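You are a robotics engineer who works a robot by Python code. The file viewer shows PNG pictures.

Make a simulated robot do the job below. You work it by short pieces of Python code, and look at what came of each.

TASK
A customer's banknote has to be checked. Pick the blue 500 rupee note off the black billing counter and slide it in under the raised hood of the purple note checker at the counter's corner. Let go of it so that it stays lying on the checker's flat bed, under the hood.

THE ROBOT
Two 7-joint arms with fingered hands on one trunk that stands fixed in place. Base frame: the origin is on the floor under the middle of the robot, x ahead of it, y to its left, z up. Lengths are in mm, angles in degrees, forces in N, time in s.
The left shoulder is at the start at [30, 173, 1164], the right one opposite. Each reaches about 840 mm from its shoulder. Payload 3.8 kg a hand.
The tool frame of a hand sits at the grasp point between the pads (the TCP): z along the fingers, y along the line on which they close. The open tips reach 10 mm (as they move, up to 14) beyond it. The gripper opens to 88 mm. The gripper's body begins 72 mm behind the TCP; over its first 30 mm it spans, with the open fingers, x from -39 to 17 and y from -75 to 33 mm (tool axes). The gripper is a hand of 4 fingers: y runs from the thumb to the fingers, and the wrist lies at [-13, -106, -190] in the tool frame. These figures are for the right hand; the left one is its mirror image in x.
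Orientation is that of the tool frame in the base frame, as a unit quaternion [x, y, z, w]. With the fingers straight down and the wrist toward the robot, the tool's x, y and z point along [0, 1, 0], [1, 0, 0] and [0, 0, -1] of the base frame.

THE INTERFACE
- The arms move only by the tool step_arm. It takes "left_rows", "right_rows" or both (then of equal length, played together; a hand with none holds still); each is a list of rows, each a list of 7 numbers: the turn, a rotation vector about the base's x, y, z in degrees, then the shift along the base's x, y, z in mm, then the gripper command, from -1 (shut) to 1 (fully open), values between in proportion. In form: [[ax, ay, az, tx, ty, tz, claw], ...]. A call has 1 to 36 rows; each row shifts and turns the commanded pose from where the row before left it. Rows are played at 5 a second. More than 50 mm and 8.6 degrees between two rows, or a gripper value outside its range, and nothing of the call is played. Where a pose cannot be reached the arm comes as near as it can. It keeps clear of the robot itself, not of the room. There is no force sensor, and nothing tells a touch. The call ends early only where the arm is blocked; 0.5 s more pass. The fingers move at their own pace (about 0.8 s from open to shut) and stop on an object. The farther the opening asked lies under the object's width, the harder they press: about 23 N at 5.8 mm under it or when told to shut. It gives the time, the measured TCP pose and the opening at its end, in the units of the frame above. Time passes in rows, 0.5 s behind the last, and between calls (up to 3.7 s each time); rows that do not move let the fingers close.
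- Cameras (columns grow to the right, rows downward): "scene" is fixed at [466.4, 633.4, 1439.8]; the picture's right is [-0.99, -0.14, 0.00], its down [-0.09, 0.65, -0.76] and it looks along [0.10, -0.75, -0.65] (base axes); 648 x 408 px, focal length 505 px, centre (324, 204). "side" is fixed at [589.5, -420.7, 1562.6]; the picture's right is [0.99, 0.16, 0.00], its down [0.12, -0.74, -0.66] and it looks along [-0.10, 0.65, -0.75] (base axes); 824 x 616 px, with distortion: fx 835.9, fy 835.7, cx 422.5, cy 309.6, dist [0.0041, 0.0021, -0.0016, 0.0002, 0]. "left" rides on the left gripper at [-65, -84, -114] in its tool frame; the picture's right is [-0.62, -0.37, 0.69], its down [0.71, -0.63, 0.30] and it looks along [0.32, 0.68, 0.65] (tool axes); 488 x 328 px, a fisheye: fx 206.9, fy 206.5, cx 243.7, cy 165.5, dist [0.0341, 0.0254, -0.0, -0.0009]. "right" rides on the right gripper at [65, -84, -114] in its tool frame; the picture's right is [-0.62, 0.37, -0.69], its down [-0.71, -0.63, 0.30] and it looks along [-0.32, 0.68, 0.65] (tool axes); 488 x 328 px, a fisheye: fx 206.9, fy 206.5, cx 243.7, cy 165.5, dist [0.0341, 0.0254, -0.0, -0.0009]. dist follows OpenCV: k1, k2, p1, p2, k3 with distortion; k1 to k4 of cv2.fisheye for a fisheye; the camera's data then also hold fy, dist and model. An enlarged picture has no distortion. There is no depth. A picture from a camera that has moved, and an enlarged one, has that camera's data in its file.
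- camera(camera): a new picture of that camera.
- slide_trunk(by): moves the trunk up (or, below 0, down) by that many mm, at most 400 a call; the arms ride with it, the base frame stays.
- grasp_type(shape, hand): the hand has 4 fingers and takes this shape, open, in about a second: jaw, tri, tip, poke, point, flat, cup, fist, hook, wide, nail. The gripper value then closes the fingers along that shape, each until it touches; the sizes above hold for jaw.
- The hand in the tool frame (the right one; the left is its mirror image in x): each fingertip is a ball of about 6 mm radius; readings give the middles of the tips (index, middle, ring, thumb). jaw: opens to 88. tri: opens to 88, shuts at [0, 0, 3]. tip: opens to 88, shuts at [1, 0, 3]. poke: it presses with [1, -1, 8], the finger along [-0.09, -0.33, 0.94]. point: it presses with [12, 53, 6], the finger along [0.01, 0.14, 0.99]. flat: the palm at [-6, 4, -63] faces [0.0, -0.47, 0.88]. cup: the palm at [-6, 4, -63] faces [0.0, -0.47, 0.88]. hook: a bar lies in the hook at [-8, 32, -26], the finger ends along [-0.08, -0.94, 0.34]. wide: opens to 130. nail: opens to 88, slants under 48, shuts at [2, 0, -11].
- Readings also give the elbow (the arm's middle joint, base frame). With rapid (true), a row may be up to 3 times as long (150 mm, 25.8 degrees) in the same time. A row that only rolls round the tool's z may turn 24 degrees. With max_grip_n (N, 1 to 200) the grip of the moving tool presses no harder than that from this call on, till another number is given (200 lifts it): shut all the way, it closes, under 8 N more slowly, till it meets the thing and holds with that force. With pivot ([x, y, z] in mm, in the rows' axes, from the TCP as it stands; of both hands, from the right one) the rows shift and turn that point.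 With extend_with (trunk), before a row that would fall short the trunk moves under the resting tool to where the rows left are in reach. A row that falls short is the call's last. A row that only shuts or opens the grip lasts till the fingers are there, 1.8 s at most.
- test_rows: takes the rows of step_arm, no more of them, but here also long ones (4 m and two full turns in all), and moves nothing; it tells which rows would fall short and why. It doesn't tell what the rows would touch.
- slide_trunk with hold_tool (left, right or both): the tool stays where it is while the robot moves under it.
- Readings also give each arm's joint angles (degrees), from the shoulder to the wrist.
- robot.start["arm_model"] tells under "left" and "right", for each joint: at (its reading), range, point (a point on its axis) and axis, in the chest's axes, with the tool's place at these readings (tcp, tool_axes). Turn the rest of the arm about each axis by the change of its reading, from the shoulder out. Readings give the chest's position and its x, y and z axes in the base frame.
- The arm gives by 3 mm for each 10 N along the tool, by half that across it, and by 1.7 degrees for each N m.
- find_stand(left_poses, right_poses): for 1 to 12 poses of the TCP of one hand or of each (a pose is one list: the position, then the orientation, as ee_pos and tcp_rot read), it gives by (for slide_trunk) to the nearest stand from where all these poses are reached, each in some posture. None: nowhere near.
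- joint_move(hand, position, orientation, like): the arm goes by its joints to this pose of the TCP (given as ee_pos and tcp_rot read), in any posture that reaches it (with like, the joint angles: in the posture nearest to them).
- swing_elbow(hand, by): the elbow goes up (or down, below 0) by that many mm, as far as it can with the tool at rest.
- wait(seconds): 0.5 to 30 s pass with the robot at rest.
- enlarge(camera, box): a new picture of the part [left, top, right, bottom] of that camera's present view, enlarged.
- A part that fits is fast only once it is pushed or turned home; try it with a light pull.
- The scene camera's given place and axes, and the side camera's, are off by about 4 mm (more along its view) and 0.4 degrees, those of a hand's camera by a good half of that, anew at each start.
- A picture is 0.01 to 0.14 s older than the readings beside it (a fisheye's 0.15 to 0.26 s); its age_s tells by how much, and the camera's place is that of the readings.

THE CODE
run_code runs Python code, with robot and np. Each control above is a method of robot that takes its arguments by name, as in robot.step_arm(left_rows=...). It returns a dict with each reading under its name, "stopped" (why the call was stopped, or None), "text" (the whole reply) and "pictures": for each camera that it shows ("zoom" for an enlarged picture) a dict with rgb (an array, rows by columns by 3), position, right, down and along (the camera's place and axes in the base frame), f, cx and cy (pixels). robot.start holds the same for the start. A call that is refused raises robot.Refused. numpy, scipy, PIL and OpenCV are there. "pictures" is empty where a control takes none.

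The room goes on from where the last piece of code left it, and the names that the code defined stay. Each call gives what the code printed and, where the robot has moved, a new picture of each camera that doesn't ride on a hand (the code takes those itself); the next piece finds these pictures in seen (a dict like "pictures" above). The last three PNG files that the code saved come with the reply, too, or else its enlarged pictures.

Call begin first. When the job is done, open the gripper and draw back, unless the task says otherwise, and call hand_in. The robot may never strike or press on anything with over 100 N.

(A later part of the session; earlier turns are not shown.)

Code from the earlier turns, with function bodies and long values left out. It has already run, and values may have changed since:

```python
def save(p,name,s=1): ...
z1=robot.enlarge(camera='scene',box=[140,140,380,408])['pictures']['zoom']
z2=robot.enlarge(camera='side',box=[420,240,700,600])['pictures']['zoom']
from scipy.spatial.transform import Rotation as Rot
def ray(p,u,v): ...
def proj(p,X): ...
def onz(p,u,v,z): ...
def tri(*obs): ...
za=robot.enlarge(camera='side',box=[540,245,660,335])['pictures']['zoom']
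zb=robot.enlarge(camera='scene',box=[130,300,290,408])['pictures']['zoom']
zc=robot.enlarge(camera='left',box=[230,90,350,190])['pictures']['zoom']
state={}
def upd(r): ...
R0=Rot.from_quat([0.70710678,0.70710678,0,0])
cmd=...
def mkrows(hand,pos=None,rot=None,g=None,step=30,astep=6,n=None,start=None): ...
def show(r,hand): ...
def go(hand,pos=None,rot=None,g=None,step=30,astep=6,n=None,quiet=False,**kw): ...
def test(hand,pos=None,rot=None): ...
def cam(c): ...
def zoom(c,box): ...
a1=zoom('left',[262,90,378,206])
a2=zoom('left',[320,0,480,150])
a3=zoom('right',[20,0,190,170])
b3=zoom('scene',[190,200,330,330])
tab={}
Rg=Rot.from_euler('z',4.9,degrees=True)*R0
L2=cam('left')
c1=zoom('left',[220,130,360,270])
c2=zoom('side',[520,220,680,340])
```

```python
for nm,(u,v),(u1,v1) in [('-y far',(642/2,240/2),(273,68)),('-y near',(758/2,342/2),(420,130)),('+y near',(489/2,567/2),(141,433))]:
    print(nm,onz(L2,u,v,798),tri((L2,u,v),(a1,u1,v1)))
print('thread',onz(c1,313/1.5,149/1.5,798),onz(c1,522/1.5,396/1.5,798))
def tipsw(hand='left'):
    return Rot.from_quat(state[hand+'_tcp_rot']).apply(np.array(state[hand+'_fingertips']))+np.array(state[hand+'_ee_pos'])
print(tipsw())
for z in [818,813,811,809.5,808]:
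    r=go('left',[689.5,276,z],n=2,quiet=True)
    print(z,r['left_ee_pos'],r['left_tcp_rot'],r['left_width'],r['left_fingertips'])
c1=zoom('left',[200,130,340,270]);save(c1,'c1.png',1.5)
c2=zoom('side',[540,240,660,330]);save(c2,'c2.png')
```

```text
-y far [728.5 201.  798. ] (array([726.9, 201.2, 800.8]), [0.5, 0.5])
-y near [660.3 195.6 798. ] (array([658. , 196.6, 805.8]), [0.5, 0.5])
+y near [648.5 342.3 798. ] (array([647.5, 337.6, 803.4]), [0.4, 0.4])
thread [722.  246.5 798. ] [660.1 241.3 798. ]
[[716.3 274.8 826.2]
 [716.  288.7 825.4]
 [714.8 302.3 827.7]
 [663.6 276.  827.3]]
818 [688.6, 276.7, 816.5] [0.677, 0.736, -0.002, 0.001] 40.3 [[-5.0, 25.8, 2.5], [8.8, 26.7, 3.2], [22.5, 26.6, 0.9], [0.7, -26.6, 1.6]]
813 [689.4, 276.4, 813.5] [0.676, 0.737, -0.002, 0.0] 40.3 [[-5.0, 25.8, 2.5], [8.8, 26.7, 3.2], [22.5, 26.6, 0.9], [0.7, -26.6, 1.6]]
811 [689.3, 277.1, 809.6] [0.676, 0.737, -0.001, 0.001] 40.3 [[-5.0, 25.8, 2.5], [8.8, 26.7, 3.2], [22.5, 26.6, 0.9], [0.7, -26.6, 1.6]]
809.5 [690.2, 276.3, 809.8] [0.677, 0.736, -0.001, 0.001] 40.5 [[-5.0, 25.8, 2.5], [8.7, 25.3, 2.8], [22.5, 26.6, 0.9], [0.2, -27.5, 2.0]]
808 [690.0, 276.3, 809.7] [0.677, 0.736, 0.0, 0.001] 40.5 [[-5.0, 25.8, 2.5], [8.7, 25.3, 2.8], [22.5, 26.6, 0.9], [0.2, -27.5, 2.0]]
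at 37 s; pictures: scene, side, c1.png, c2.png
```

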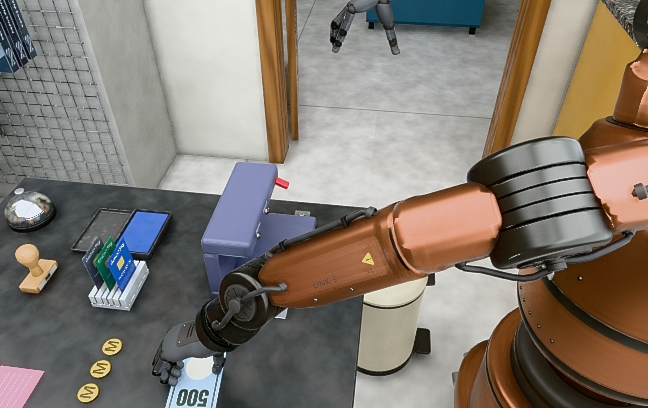

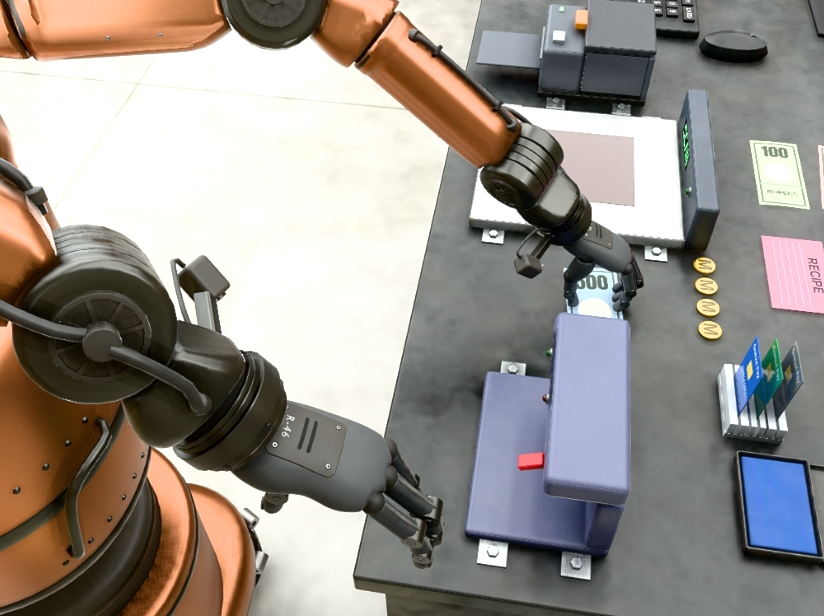

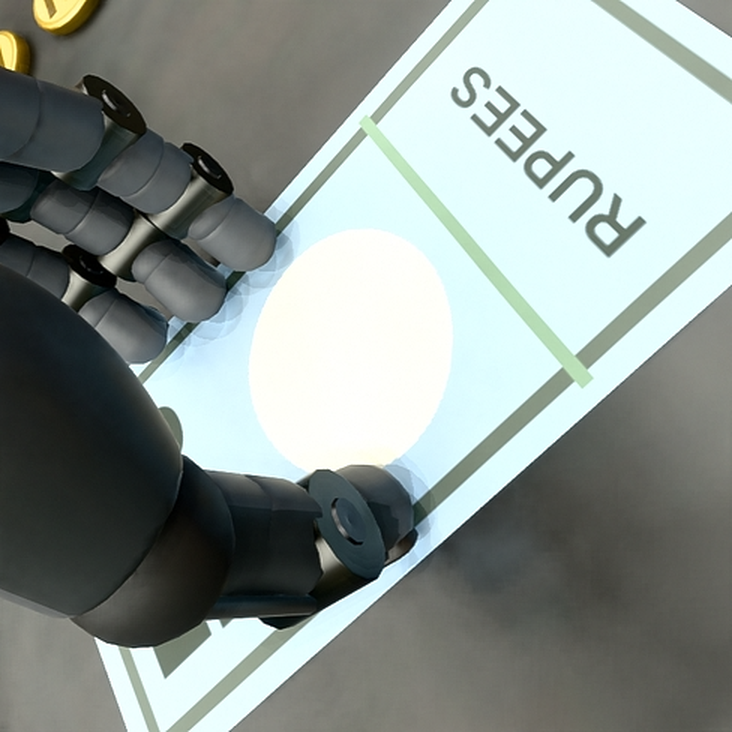

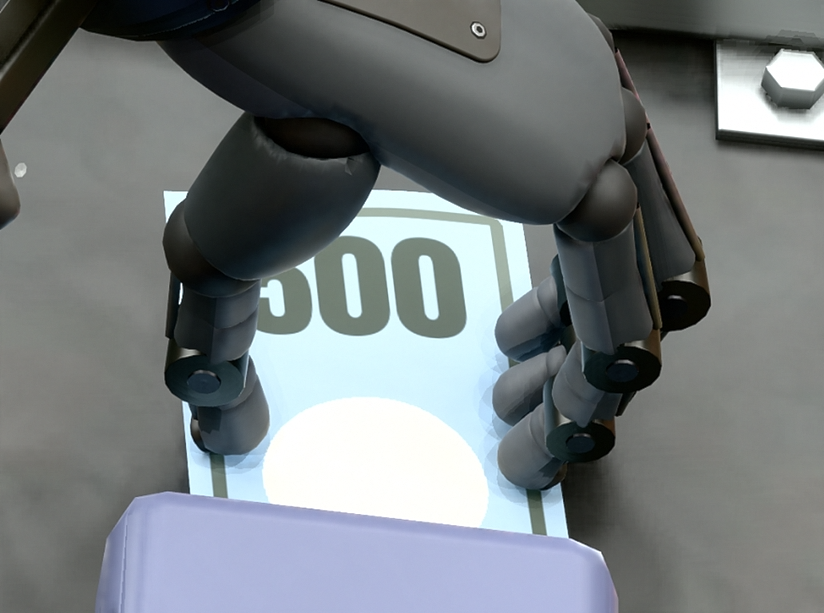

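```python
r=go('left',[689.5,276,807],n=1)
r=go('left',g=-0.5,n=4,max_grip_n=10)
c1=zoom('left',[200,130,340,270]);save(c1,'c1.png',1.5)
c2=zoom('side',[540,240,660,330]);save(c2,'c2.png')
```

```text
t 37.1 stopped None pos [690.2, 276.4, 809.7] rot [0.677, 0.736, 0.0, 0.001] w 40.6 
  tips [[-5.0, 25.8, 2.5], [8.7, 25.3, 2.8], [22.5, 26.6, 0.9], [0.2, -27.5, 2.0]] 
  q [21.8, 76.9, 13.7, 52.8, -69.0, 17.2, 35.8] elbow [330.2, 292.2, 1166.6]
t 38.8 stopped None pos [689.9, 276.7, 808.0] rot [0.676, 0.737, -0.001, 0.003] w 18.6 
  tips [[-5.1, 11.1, 2.0], [8.6, 13.0, 2.0], [22.3, 12.9, -0.5], [-0.9, -6.6, 0.1]] 
  q [21.9, 77.2, 13.9, 52.5, -68.9, 17.2, 35.5] elbow [332.3, 292.0, 1161.0]
at 39 s; pictures: scene, side, c1.png, c2.png
```

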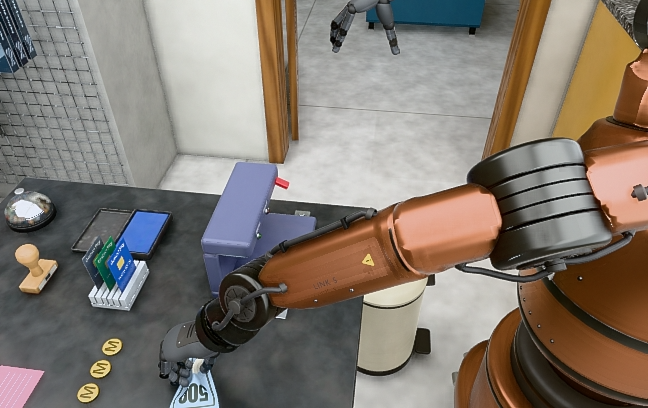

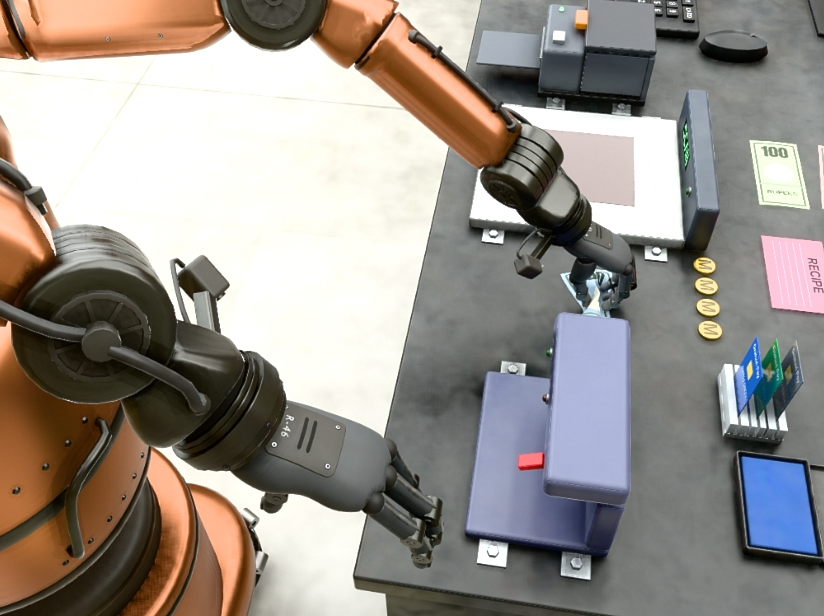

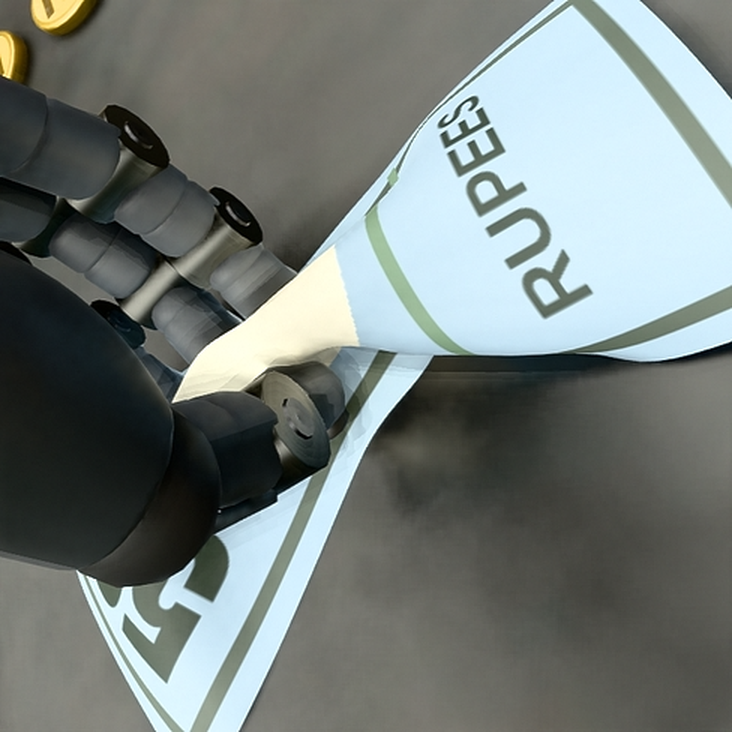

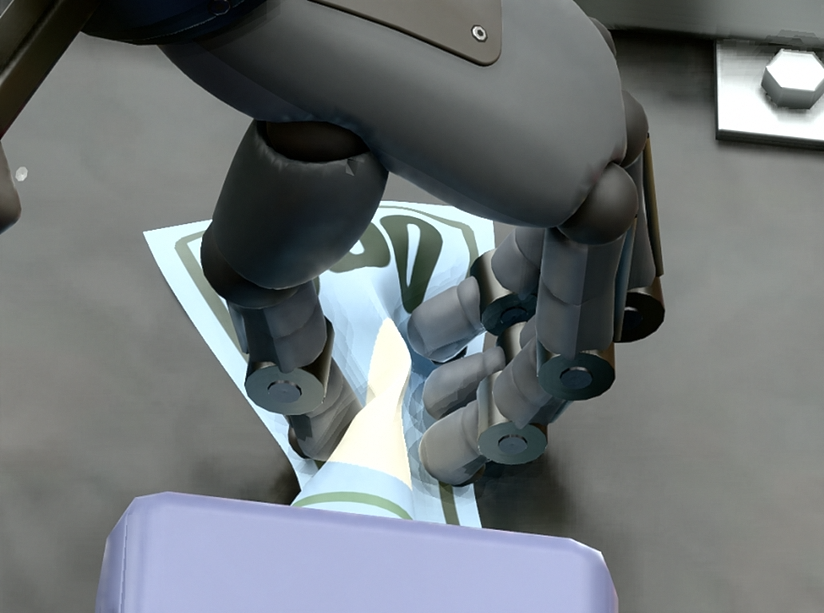

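```python
r=go('left',g=-1,n=3,max_grip_n=8)
r=go('left',n=2)
r=go('left',[689.5,276,845],step=6)
c1=zoom('left',[190,110,390,310]);save(c1,'c1.png',1.5)
c2=zoom('side',[520,200,680,330]);save(c2,'c2.png')
c3=zoom('right',[30,25,85,80]);save(c3,'c3.png',1.5)
```

```text
t 40.2 stopped None pos [690.0, 276.6, 808.3] rot [0.677, 0.736, -0.001, 0.003] w 11.4 
  tips [[-4.7, 8.5, 1.5], [8.8, 9.1, 1.8], [22.5, 7.9, 0.2], [0.0, -4.7, 0.4]] 
  q [21.9, 77.2, 13.9, 52.4, -68.9, 17.3, 35.4] elbow [332.3, 292.0, 1161.0]
t 41.0 stopped None pos [690.1, 276.6, 808.5] rot [0.677, 0.736, -0.001, 0.003] w 8.8 
  tips [[-4.7, 8.5, 1.5], [9.6, 7.8, 1.9], [22.6, 5.6, 1.3], [0.0, -4.7, 0.4]] 
  q [21.9, 77.2, 13.9, 52.4, -68.9, 17.3, 35.4] elbow [332.3, 292.0, 1161.0]
t 42.7 stopped None pos [688.3, 276.2, 844.2] rot [0.676, 0.736, -0.002, 0.001] w 5.3 
  tips [[-5.4, 7.6, 3.4], [9.2, 6.5, 2.4], [23.2, 4.3, 1.0], [-1.1, -3.1, 1.3]] 
  q [21.1, 71.6, 13.8, 57.5, -67.8, 18.7, 36.0] elbow [328.4, 298.2, 1192.1]
at 43 s; pictures: scene, side, c1.png, c2.png, c3.png
```

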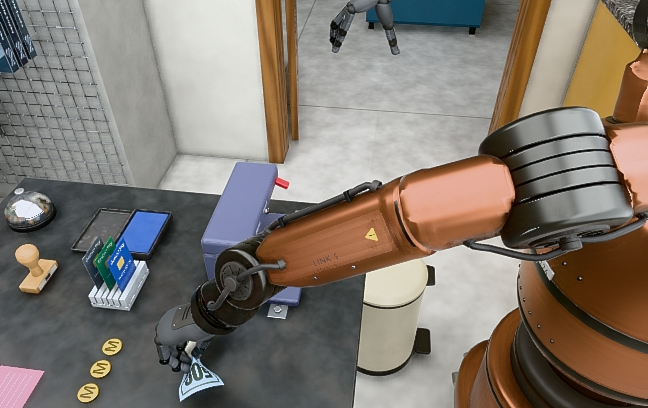

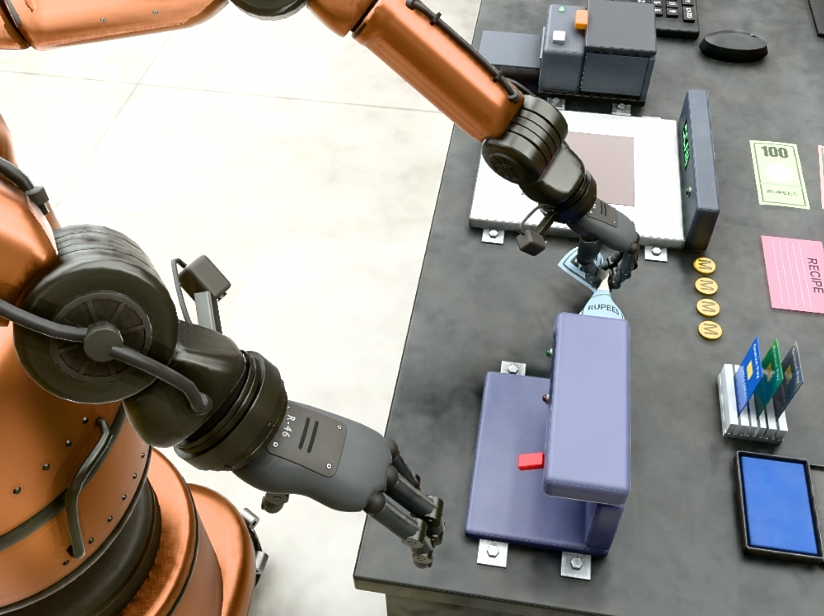

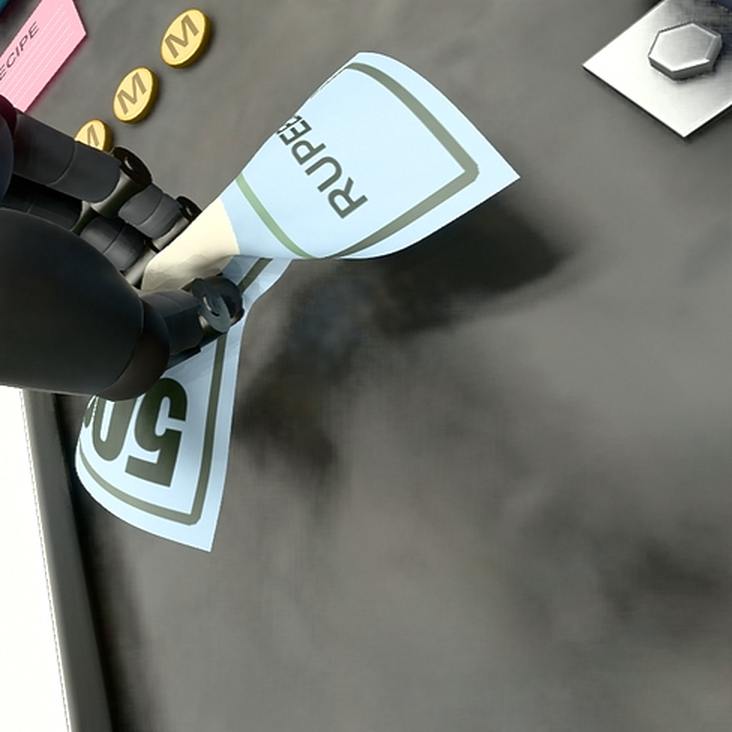

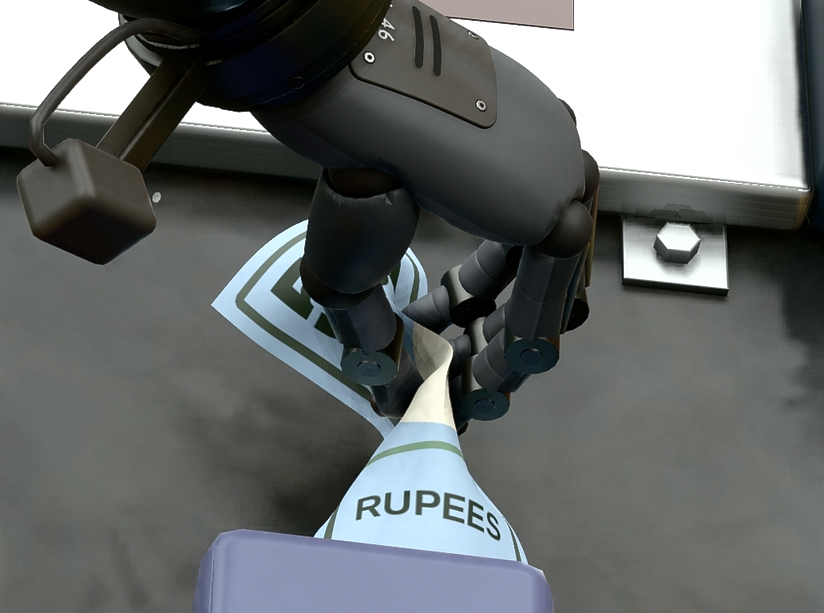

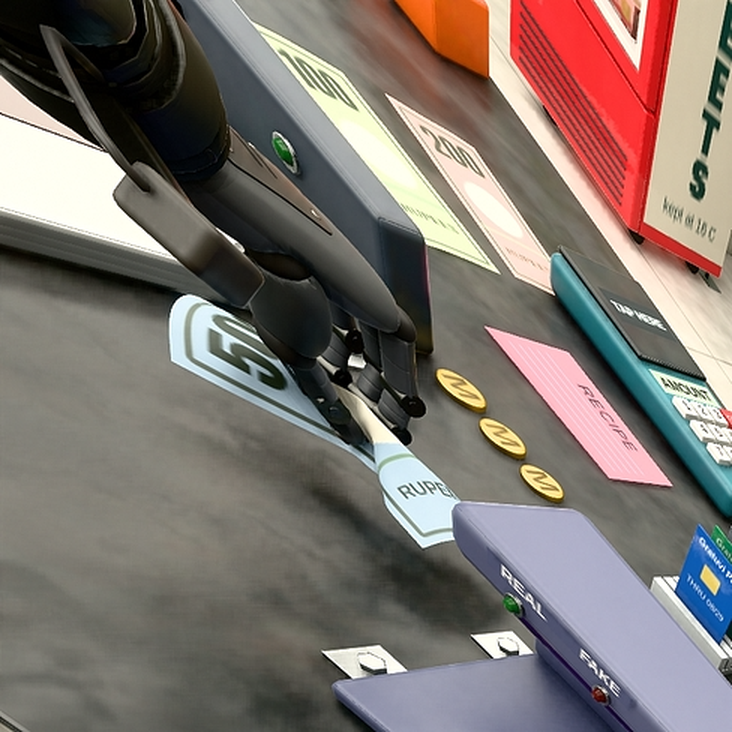

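```python
def ony(p,u,v,y):
    o,d=ray(p,u,v);return o+d*(y-o[1])/d[1]
print('hood bottom front',tri((b3,290,178),(a2,203,313)),ony(b3,290,178,147),ony(a2,203,313,147))
print('hood bottom back',ony(b3,147,160,147),ony(a2,113,304,147))
print('column foot front',tri((b3,214,290),(a2,161,384)),ony(b3,214,290,143),ony(L2,803/2,173/2,143))
print('green',tri((b3,323,113),(a2,287,230),(z2,394,191)))
print('red lamp',tri((b3,348,35),(a2,424,88),(z2,387,269)))
print('tube end',ony(a2,224,299,130),ony(a2,224,299,120))
print('bed corner',tri((a2,318,440),(z1,382,247),(z2,288,225)), onz(a2,318,440,812))
r=go('left',[640,276,880],step=12)
r=go('left',[560,250,890],step=15)
c1=zoom('left',[190,90,410,310]);save(c1,'c1.png',1.5)
c3=zoom('right',[5,25,105,125]);save(c3,'c3.png',1.5)
```

```text
hood bottom front (array([647.9, 134.3, 890.9]), [0.1, 0.1]) [643.3 147.  904.9] [635.1 147.  906.7]
hood bottom back [711.3 147.  907.2] [705.3 147.  909.1]
column foot front (array([695.4, 137.2, 803. ]), [0.8, 0.8]) [692.9 143.  811.6] [687.4 143.  812.9]
green (array([633.6, 105.4, 908.4]), [3.5, 2.9, 1.1])
red lamp (array([633.2,  49.2, 908.9]), [4.4, 3.5, 1.1])
tube end [638.8 130.  896.7] [647.9 120.  885. ]
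bed corner (array([571.6, 145.5, 810. ]), [3.5, 3.1, 0.4]) [567.6 146.5 812. ]
t 44.4 stopped None pos [639.9, 276.9, 878.2] rot [0.676, 0.736, -0.003, 0.001] w 5.3 
  tips [[-5.4, 7.6, 3.4], [9.2, 6.5, 2.4], [23.2, 4.3, 1.0], [-1.1, -3.1, 1.3]] 
  q [13.1, 58.3, -3.0, 78.9, -80.5, 7.2, 62.2] elbow [316.3, 284.1, 1269.8]
t 46.0 stopped None pos [560.6, 250.9, 890.6] rot [0.676, 0.737, -0.002, 0.0] w 5.3 
  tips [[-5.4, 7.6, 3.4], [9.2, 6.5, 2.4], [23.2, 4.3, 1.0], [-1.1, -3.1, 1.3]] 
  q [26.0, 48.6, 16.0, 103.7, -129.7, 22.8, 103.3] elbow [274.9, 338.9, 1300.7]
at 46 s; pictures: scene, side, c1.png, c3.png
```

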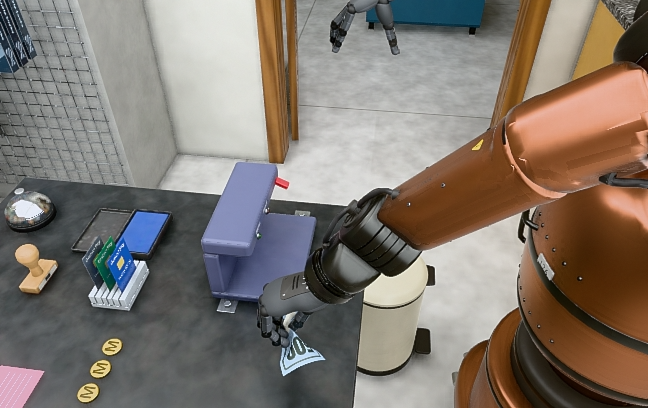

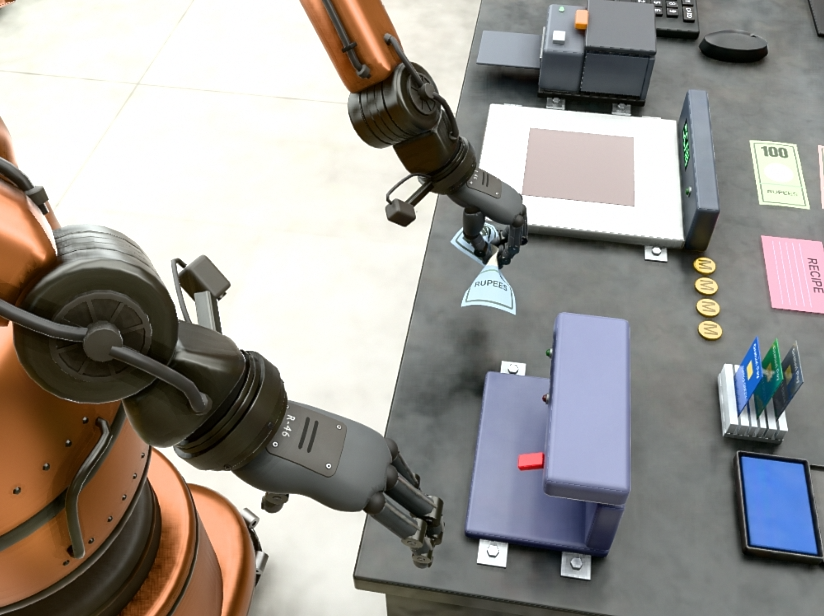

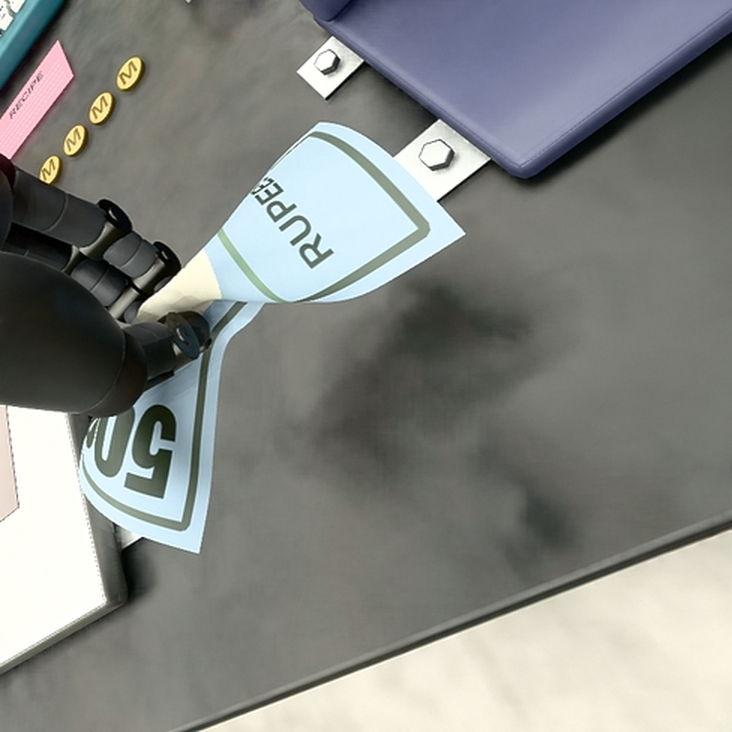

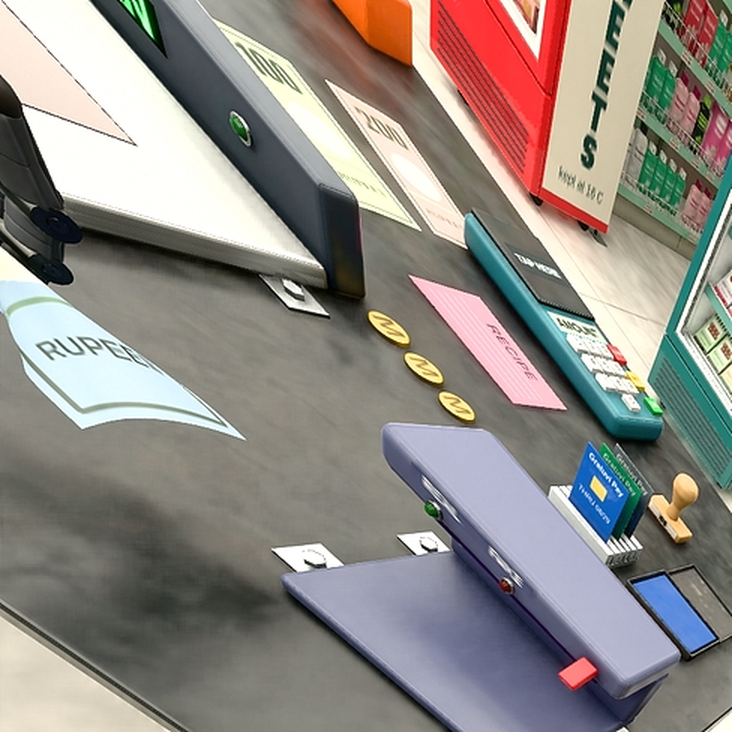

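```python
Sd=seen['side'];Sc=seen['scene'];T=np.array(state['left_ee_pos'])
for nm,obs in [('-y near',[(c1,465/1.5,234/1.5),(c3,82/1.5,428/1.5),(Sd,461,305)]),('-y far',[(c3,245/1.5,439/1.5),(Sd,516,314)]),('+y near',[(c1,201/1.5,553/1.5),(Sd,451,241),(Sc,326,360)])]:
    X,e=tri(*obs);print(nm,X-T,e)
print('+y far (z assumed)',onz(Sc,283,376,875)-T,onz(Sc,283,376,885)-T)
def Rt(tilt,yaw=0): return Rot.from_euler('z',yaw,degrees=True)*Rot.from_euler('y',-tilt,degrees=True)*R0
print(Rt(30).apply([0,0,1]))
rows,e=mkrows('left',[540,55,880],Rt(30),None,40,6)
rows2,e=mkrows('left',[645,55,825],Rt(30),None,40,6,start=e)
print(robot.test_rows(left_rows=rows+rows2)['text'])
```

```text
-y near [-26.7 -74.5  -4.9] [3.6, 3.4, 2.7]
-y far [ 35.  -66.9 -15.3] [3.1, 3.1]
+y near [-51.1  30.9 -15.1] [4.5, 1.6, 3.2]
+y far (z assumed) [  1.5  58.9 -15.6] [-0.2 64.7 -5.6]
[ 0.5  0.  -0.9]
left hand would fall short: row 5, 6 (row 5: joint 5 at its end (1 is at the shoulder); short by 33.0 mm and 5.0 degrees; another posture of the arm reaches the last pose; with extend_with the robot looks for a place from which the rows are in reach)
left fingertips at the last pose, as now bent (base frame): [[654.0, 50.0, 826.0], [652.0, 64.0, 826.0], [649.0, 78.0, 825.0], [643.0, 54.0, 822.0]]
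at 46 s; pictures: scene, side
```

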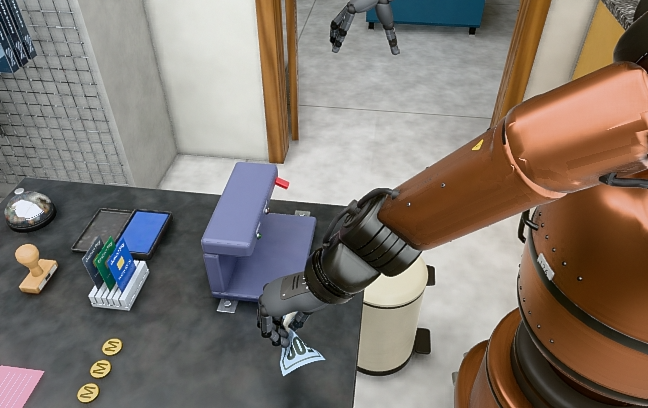

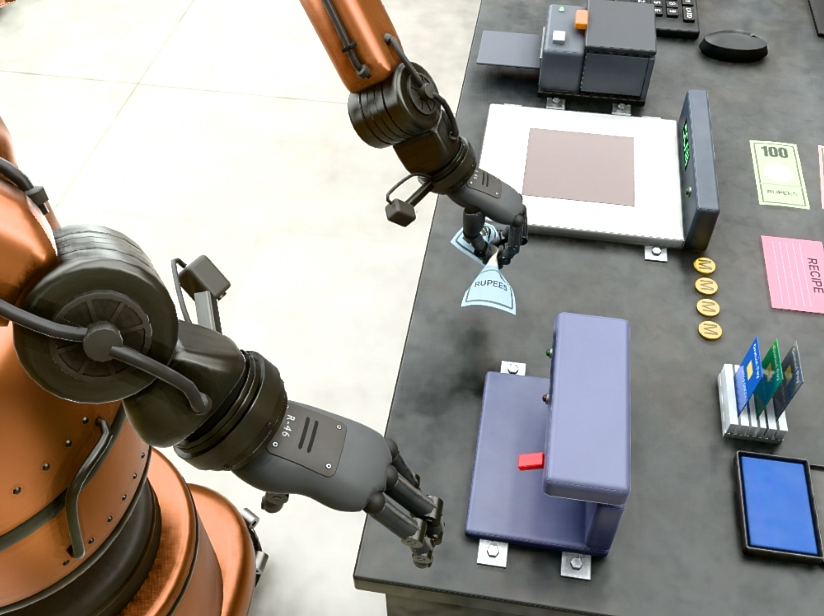

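```python
from scipy.optimize import least_squares
AM=robot.start['arm_model']
def fk(q,hand='left'):
    m=AM[hand];Rm=Rot.identity();t=np.zeros(3);pts=[]
    for i in range(7):
        p=np.array(m['point'][i]);a=np.array(m['axis'][i]);a=a/np.linalg.norm(a)
        pts.append(Rm.apply(p)+t)
        Ri=Rot.from_rotvec(a*np.radians(q[i]-m['at'][i]))
        t=Rm.apply(p-Ri.apply(p))+t;Rm=Rm*Ri
    c=np.array(state['chest position'])
    return Rm.apply(m['tcp'])+t+c,Rm*Rot.from_matrix(np.array(m['tool_axes']).T),np.array(pts)+c
q0=np.array(state['left_joint angles']);p,Rr,pts=fk(q0);print(p,Rr.as_quat().round(3).tolist(),pts[3],state['left_ee_pos'])
def ik(pos,rot,like,hand='left',w=0.05):
    rg=np.array(AM[hand]['range'])
    def f(q):
        p,Rr,_=fk(q,hand)
        return np.r_[p-pos,(Rr*rot.inv()).as_rotvec(degrees=True)*4,(q-like)*w]
    s=least_squares(f,np.clip(like,rg[:,0]+3,rg[:,1]-3),bounds=(rg[:,0]+2,rg[:,1]-2))
    return s.x,np.linalg.norm(s.fun[:6])
like=np.array([15,50,5,105,-70,-30,40.])
for P in [[540,230,930],[540,55,880],[600,55,840],[650,55,825]]:
    q,e=ik(np.array(P,float),Rt(30),like);print(P,q,round(e,2),fk(q)[2][3])
q1,e=ik(np.array([540,230,930.]),Rt(30),like)
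for s in np.linspace(0,1,9):
    p,Rr,pts=fk(q0+(q1-q0)*s);print(round(s,2),p,(Rr*R0.inv()).as_rotvec(degrees=True))
```

```text
[559.1 250.  890.1] [0.677, 0.736, -0.002, 0.001] [ 270.9  338.8 1302.9] [560.6, 250.9, 890.6]
[540, 230, 930] [  1.8  48.3 -18.7 124.2 -12.1 -61.8  -5. ] 0.11 [ 291.7  256.9 1334.5]
[540, 55, 880] [-16.5  66.3  -9.7 117.7  16.8 -69.  -11.3] 0.14 [ 327.1  130.2 1283.5]
[600, 55, 840] [-13.2  74.4 -10.5 100.5  15.1 -60.4 -12.6] 0.14 [ 342.   129.5 1236. ]
[650, 55, 825] [-12.1  79.6 -12.2  86.2  15.4 -51.3 -13.1] 0.16 [ 346.7  125.1 1206.6]
0.0 [559.1 250.  890.1] [-0.3  0.1  4.9]
0.12 [516.3 210.3 869. ] [-6.4  8.7 -2.2]
0.25 [486.  172.8 863.2] [-13.6  12.7  -8.1]
0.38 [471.7 142.2 867.6] [-20.5  11.8 -12. ]
0.5 [473.4 123.4 877.1] [-25.3   6.6 -13.6]
0.62 [488.1 121.  888.3] [-26.5  -1.8 -12.8]
0.75 [509.4 138.  899.9] [-22.8 -11.8  -9.9]
0.88 [529.6 175.3 912.8] [-14.  -21.7  -5.5]
1.0 [540. 230. 930.] [ -0. -30.  -0.]
at 46 s; pictures: none, as the robot has not moved
```

```python
r=go('left',[560,270,990],step=20)
q0=np.array(state['left_joint angles'])
q1,e=ik(np.array([550,240,990.]),Rt(25),np.array([10,45,-5,120,-20,-50,5.]));print(q1,e)
for s in np.linspace(0,1,9):
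    p,Rr,pts=fk(q0+(q1-q0)*s);print(round(s,2),p,(Rr*R0.inv()).as_rotvec(degrees=True),pts[5])
```

```text
t 47.7 stopped None pos [561.2, 269.3, 990.0] rot [0.677, 0.736, -0.002, 0.001] w 5.3 
  tips [[-5.4, 7.6, 3.4], [9.2, 6.5, 2.4], [23.2, 4.3, 1.0], [-1.1, -3.1, 1.3]] 
  q [11.8, 34.0, -0.2, 104.5, -89.9, 10.7, 72.0] elbow [236.1, 299.2, 1383.1]
[  2.9  35.4 -14.4 123.5 -11.1 -43.2  -8.8] 0.03281027322756996
0.0 [560.4 267.4 989.9] [-0.2  0.1  4.8] [ 454.3  272.  1179.9]
0.12 [547.8 240.1 980. ] [-4.9  1.1  0.1] [ 445.7  268.7 1170.1]
0.25 [540.2 217.1 975.6] [-8.9  0.1 -3.6] [ 436.6  265.7 1160.8]
0.38 [537.4 200.1 975.2] [-12.   -2.7  -6.2] [ 427.   262.9 1152.1]
0.5 [538.7 190.6 977.4] [-13.6  -6.7  -7.4] [ 417.1  260.4 1144. ]
0.62 [542.7 189.6 980.7] [-13.3 -11.6  -7.2] [ 406.8  258.2 1136.4]
0.75 [547.4 197.6 984.2] [-11.1 -16.6  -5.8] [ 396.1  256.1 1129.4]
0.88 [550.7 214.7 987.4] [ -6.6 -21.3  -3.3] [ 385.1  254.3 1123. ]
1.0 [550. 240. 990.] [ -0. -25.  -0.] [ 373.8  252.6 1117.3]
at 48 s; pictures: scene, side
```

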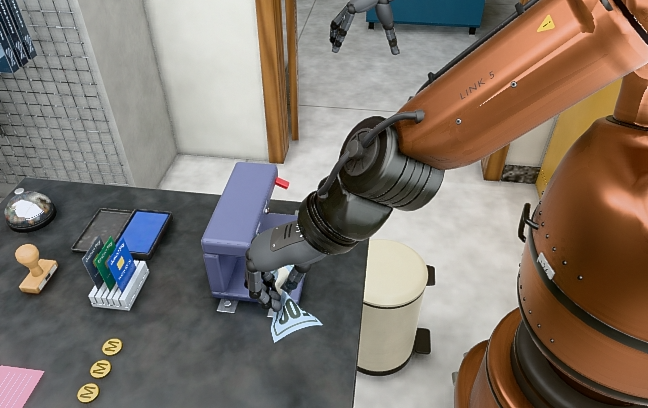

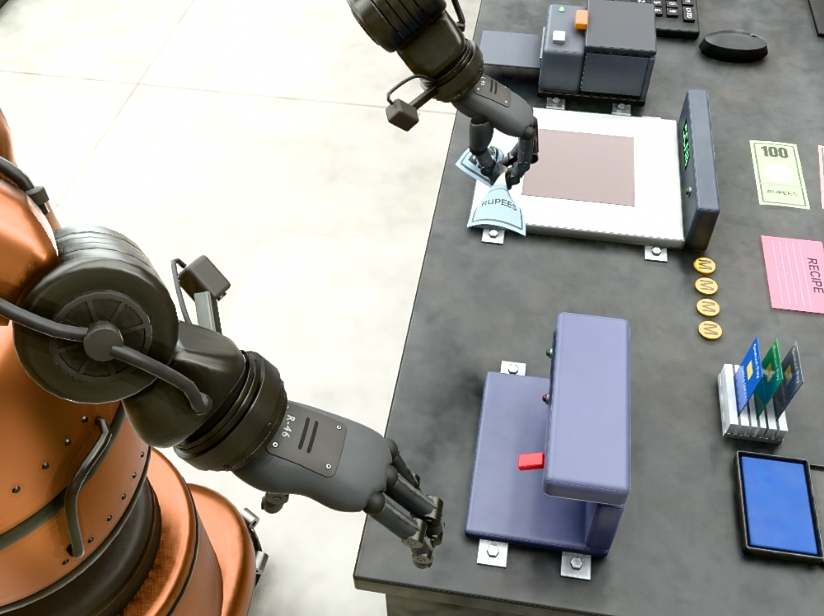

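```python
r=upd(robot.joint_move(hand='left',position=[550,240,990],orientation=Rt(25).as_quat().tolist(),like=q1.tolist()));show(r,'left')
cmd['left']=[np.array([550,240,990.]),Rt(25),-1.0]
rows,e=mkrows('left',[560,55,880],Rt(30),None,40,6)
rows2,e=mkrows('left',[645,55,825],Rt(30),None,40,6,start=e)
print(robot.test_rows(left_rows=rows+rows2)['text'])
save(cam('left'),'l.png',2)
```

```text
Traceback (most recent call last):
  File "code16", line 1, in <module>
    r=upd(robot.joint_move(hand='left',position=[550,240,990],orientation=Rt(25).as_quat().tolist(),like=q1.tolist()));show(r,'left')
          ~~~~~~~~~~~~~~~~^^^^^^^^^^^^^^^^^^^^^^^^^^^^^^^^^^^^^^^^^^^^^^^^^^^^^^^^^^^^^^^^^^^^^^^^^^^^^^^^^^^^^^^^^^^
Refused: it found no way there; nothing moved
at 48 s; pictures: scene, side
```

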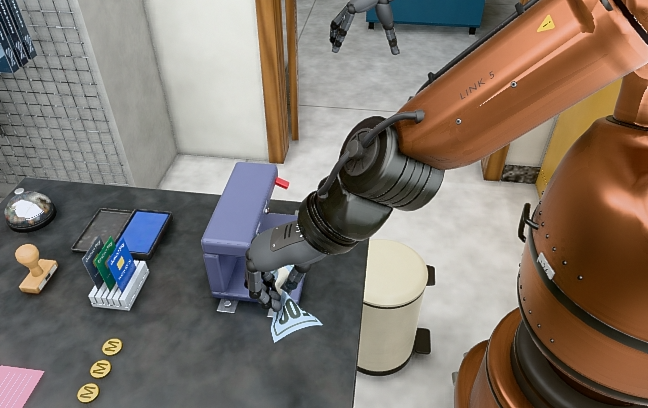

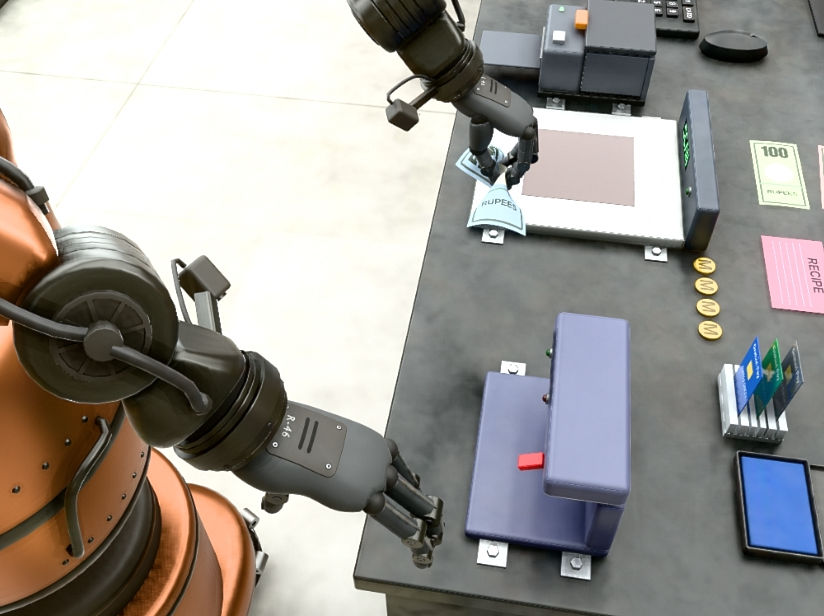

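```python
def path_rows(poses,hand='left'):
    rows=[];e=cmd[hand]
    for p,Rr in poses:
        rr,e=mkrows(hand,p,Rr,None,40,7,start=e);rows+=rr
    return rows,e
poses=[fk(q0+(q1-q0)*s)[:2] for s in np.linspace(0,1,13)[1:]]
rows,e=path_rows(poses+[(np.array([560,55,880.]),Rt(30)),(np.array([645,55,825.]),Rt(30))])
t=robot.test_rows(left_rows=rows);print(len(rows),t)
rows,e=path_rows([(np.array([550,240,990.]),Rt(25)),(np.array([560,55,880.]),Rt(30)),(np.array([645,55,825.]),Rt(30))])
t=robot.test_rows(left_rows=rows);print(len(rows),t['text'])
```

```text
21 {'stopped': None, 'text': 'every row is in reach\nleft fingertips at the last pose, as now bent (base frame): [[654.0, 50.0, 826.0], [652.0, 64.0, 826.0], [649.0, 78.0, 826.0], [643.0, 54.0, 822.0]]', 'every row is in reach': '', 'left fingertips at the last pose, as now bent (base frame)': [[654.0, 50.0, 826.0], [652.0, 64.0, 826.0], [649.0, 78.0, 826.0], [643.0, 54.0, 822.0]], 'pictures': {}}
13 every row is in reach
left fingertips at the last pose, as now bent (base frame): [[654.0, 50.0, 826.0], [652.0, 64.0, 827.0], [649.0, 78.0, 826.0], [643.0, 54.0, 822.0]]
at 48 s; pictures: scene, side
```

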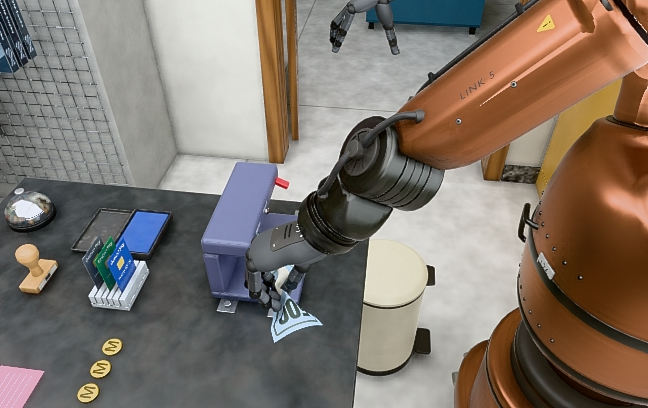

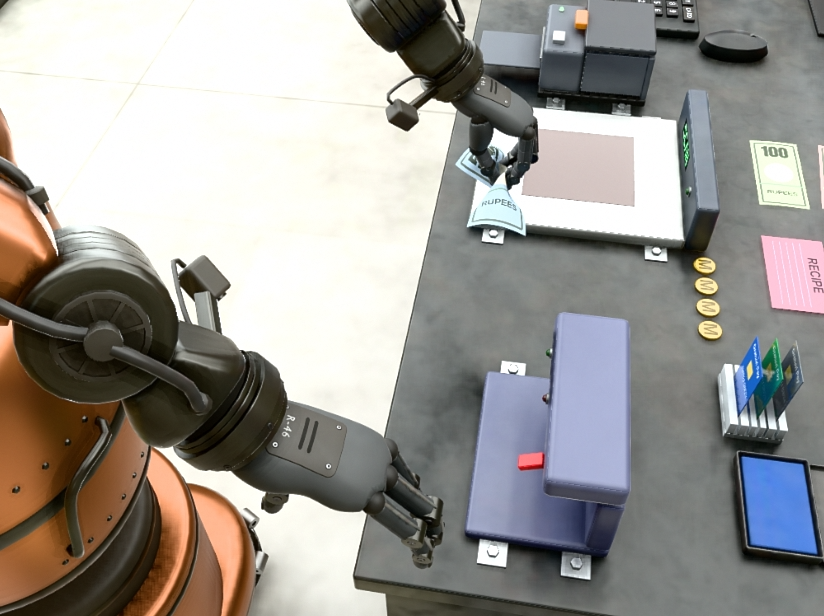

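```python
rows,e=path_rows(poses)
r=upd(robot.step_arm(left_rows=rows));cmd['left']=e;show(r,'left')
r=go('left',[550,240,990],Rt(25),n=1)
rows,e=path_rows([(np.array([560,55,880.]),Rt(30)),(np.array([645,55,825.]),Rt(30))])
t=robot.test_rows(left_rows=rows);print(len(rows),t['text'])
save(cam('left'),'l.png',2)
```

```text
t 50.5 stopped None pos [550.2, 240.9, 987.7] rot [0.69, 0.691, 0.152, 0.152] w 5.2 
  tips [[-5.4, 7.6, 3.4], [9.2, 6.5, 2.4], [23.2, 4.3, 1.0], [-1.1, -3.1, 1.3]] 
  q [-17.9, 42.0, -39.4, 123.6, -18.4, -46.9, 12.1] elbow [262.3, 200.8, 1391.3]
t 50.7 stopped None pos [550.2, 240.8, 987.7] rot [0.69, 0.691, 0.152, 0.151] w 5.2 
  tips [[-5.4, 7.6, 3.4], [9.2, 6.5, 2.4], [23.2, 4.3, 1.0], [-1.1, -3.1, 1.3]] 
  q [-17.9, 42.0, -39.4, 123.6, -18.4, -46.9, 12.1] elbow [262.3, 200.8, 1391.3]
9 every row is in reach
left fingertips at the last pose, as now bent (base frame): [[654.0, 50.0, 826.0], [652.0, 64.0, 826.0], [649.0, 78.0, 826.0], [643.0, 54.0, 822.0]]
at 51 s; pictures: scene, side, l.png
```

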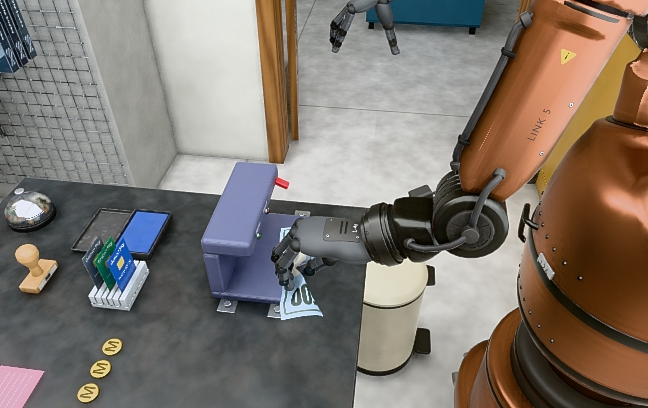

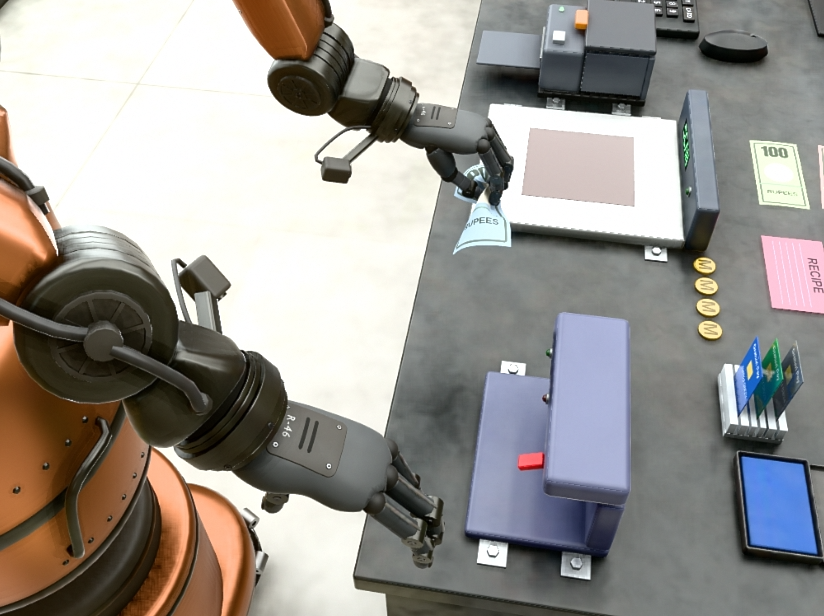

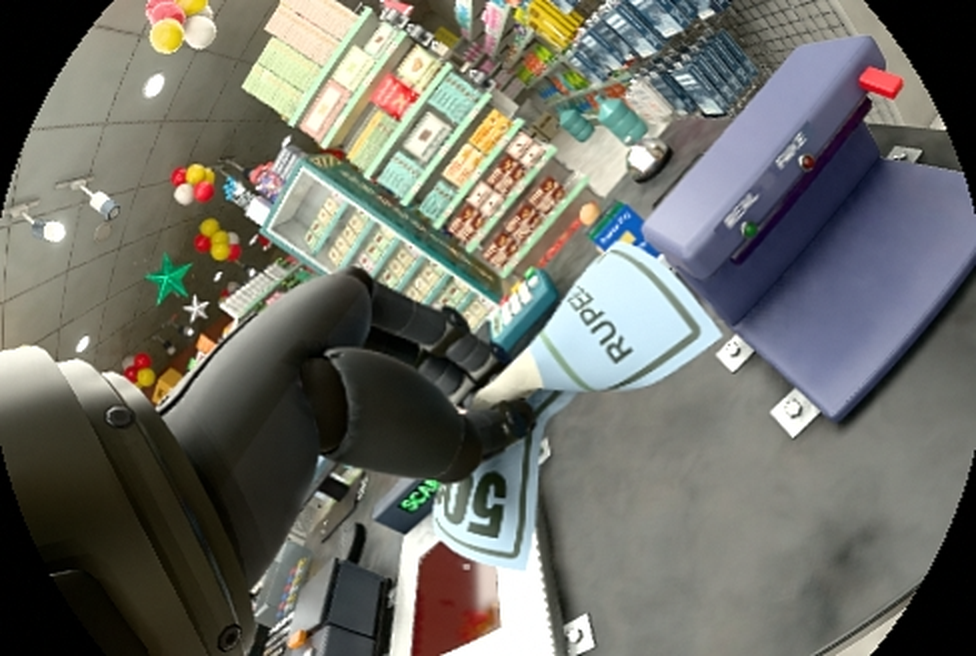

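```python
r=go('left',[550,58,930],Rt(30),step=20)
La=cam('left')
r=go('left',[560,58,865],Rt(30),step=12)
Lb=cam('left');save(Lb,'l.png',2)
c2=zoom('side',[380,290,660,560]);save(c2,'c2.png')
c3=zoom('scene',[180,150,400,330]);save(c3,'c3.png',1.4)
```

```text
t 53.1 stopped None pos [551.3, 57.9, 929.0] rot [0.683, 0.683, 0.184, 0.181] w 5.2 
  tips [[-6.2, 8.2, 2.4], [9.2, 6.5, 2.4], [23.2, 4.3, 1.0], [-1.1, -3.1, 1.3]] 
  q [-36.3, 63.7, -29.6, 120.3, 17.8, -58.0, 5.4] elbow [285.6, 58.4, 1330.0]
t 54.7 stopped None pos [560.0, 57.4, 863.7] rot [0.683, 0.683, 0.183, 0.182] w 5.2 
  tips [[-6.2, 8.2, 2.4], [9.2, 6.5, 2.4], [23.2, 4.3, 1.0], [-1.1, -3.1, 1.3]] 
  q [-31.1, 74.5, -27.5, 112.1, 18.0, -61.4, 7.0] elbow [311.9, 52.4, 1269.8]
at 55 s; pictures: scene, side, l.png, c2.png, c3.png
```

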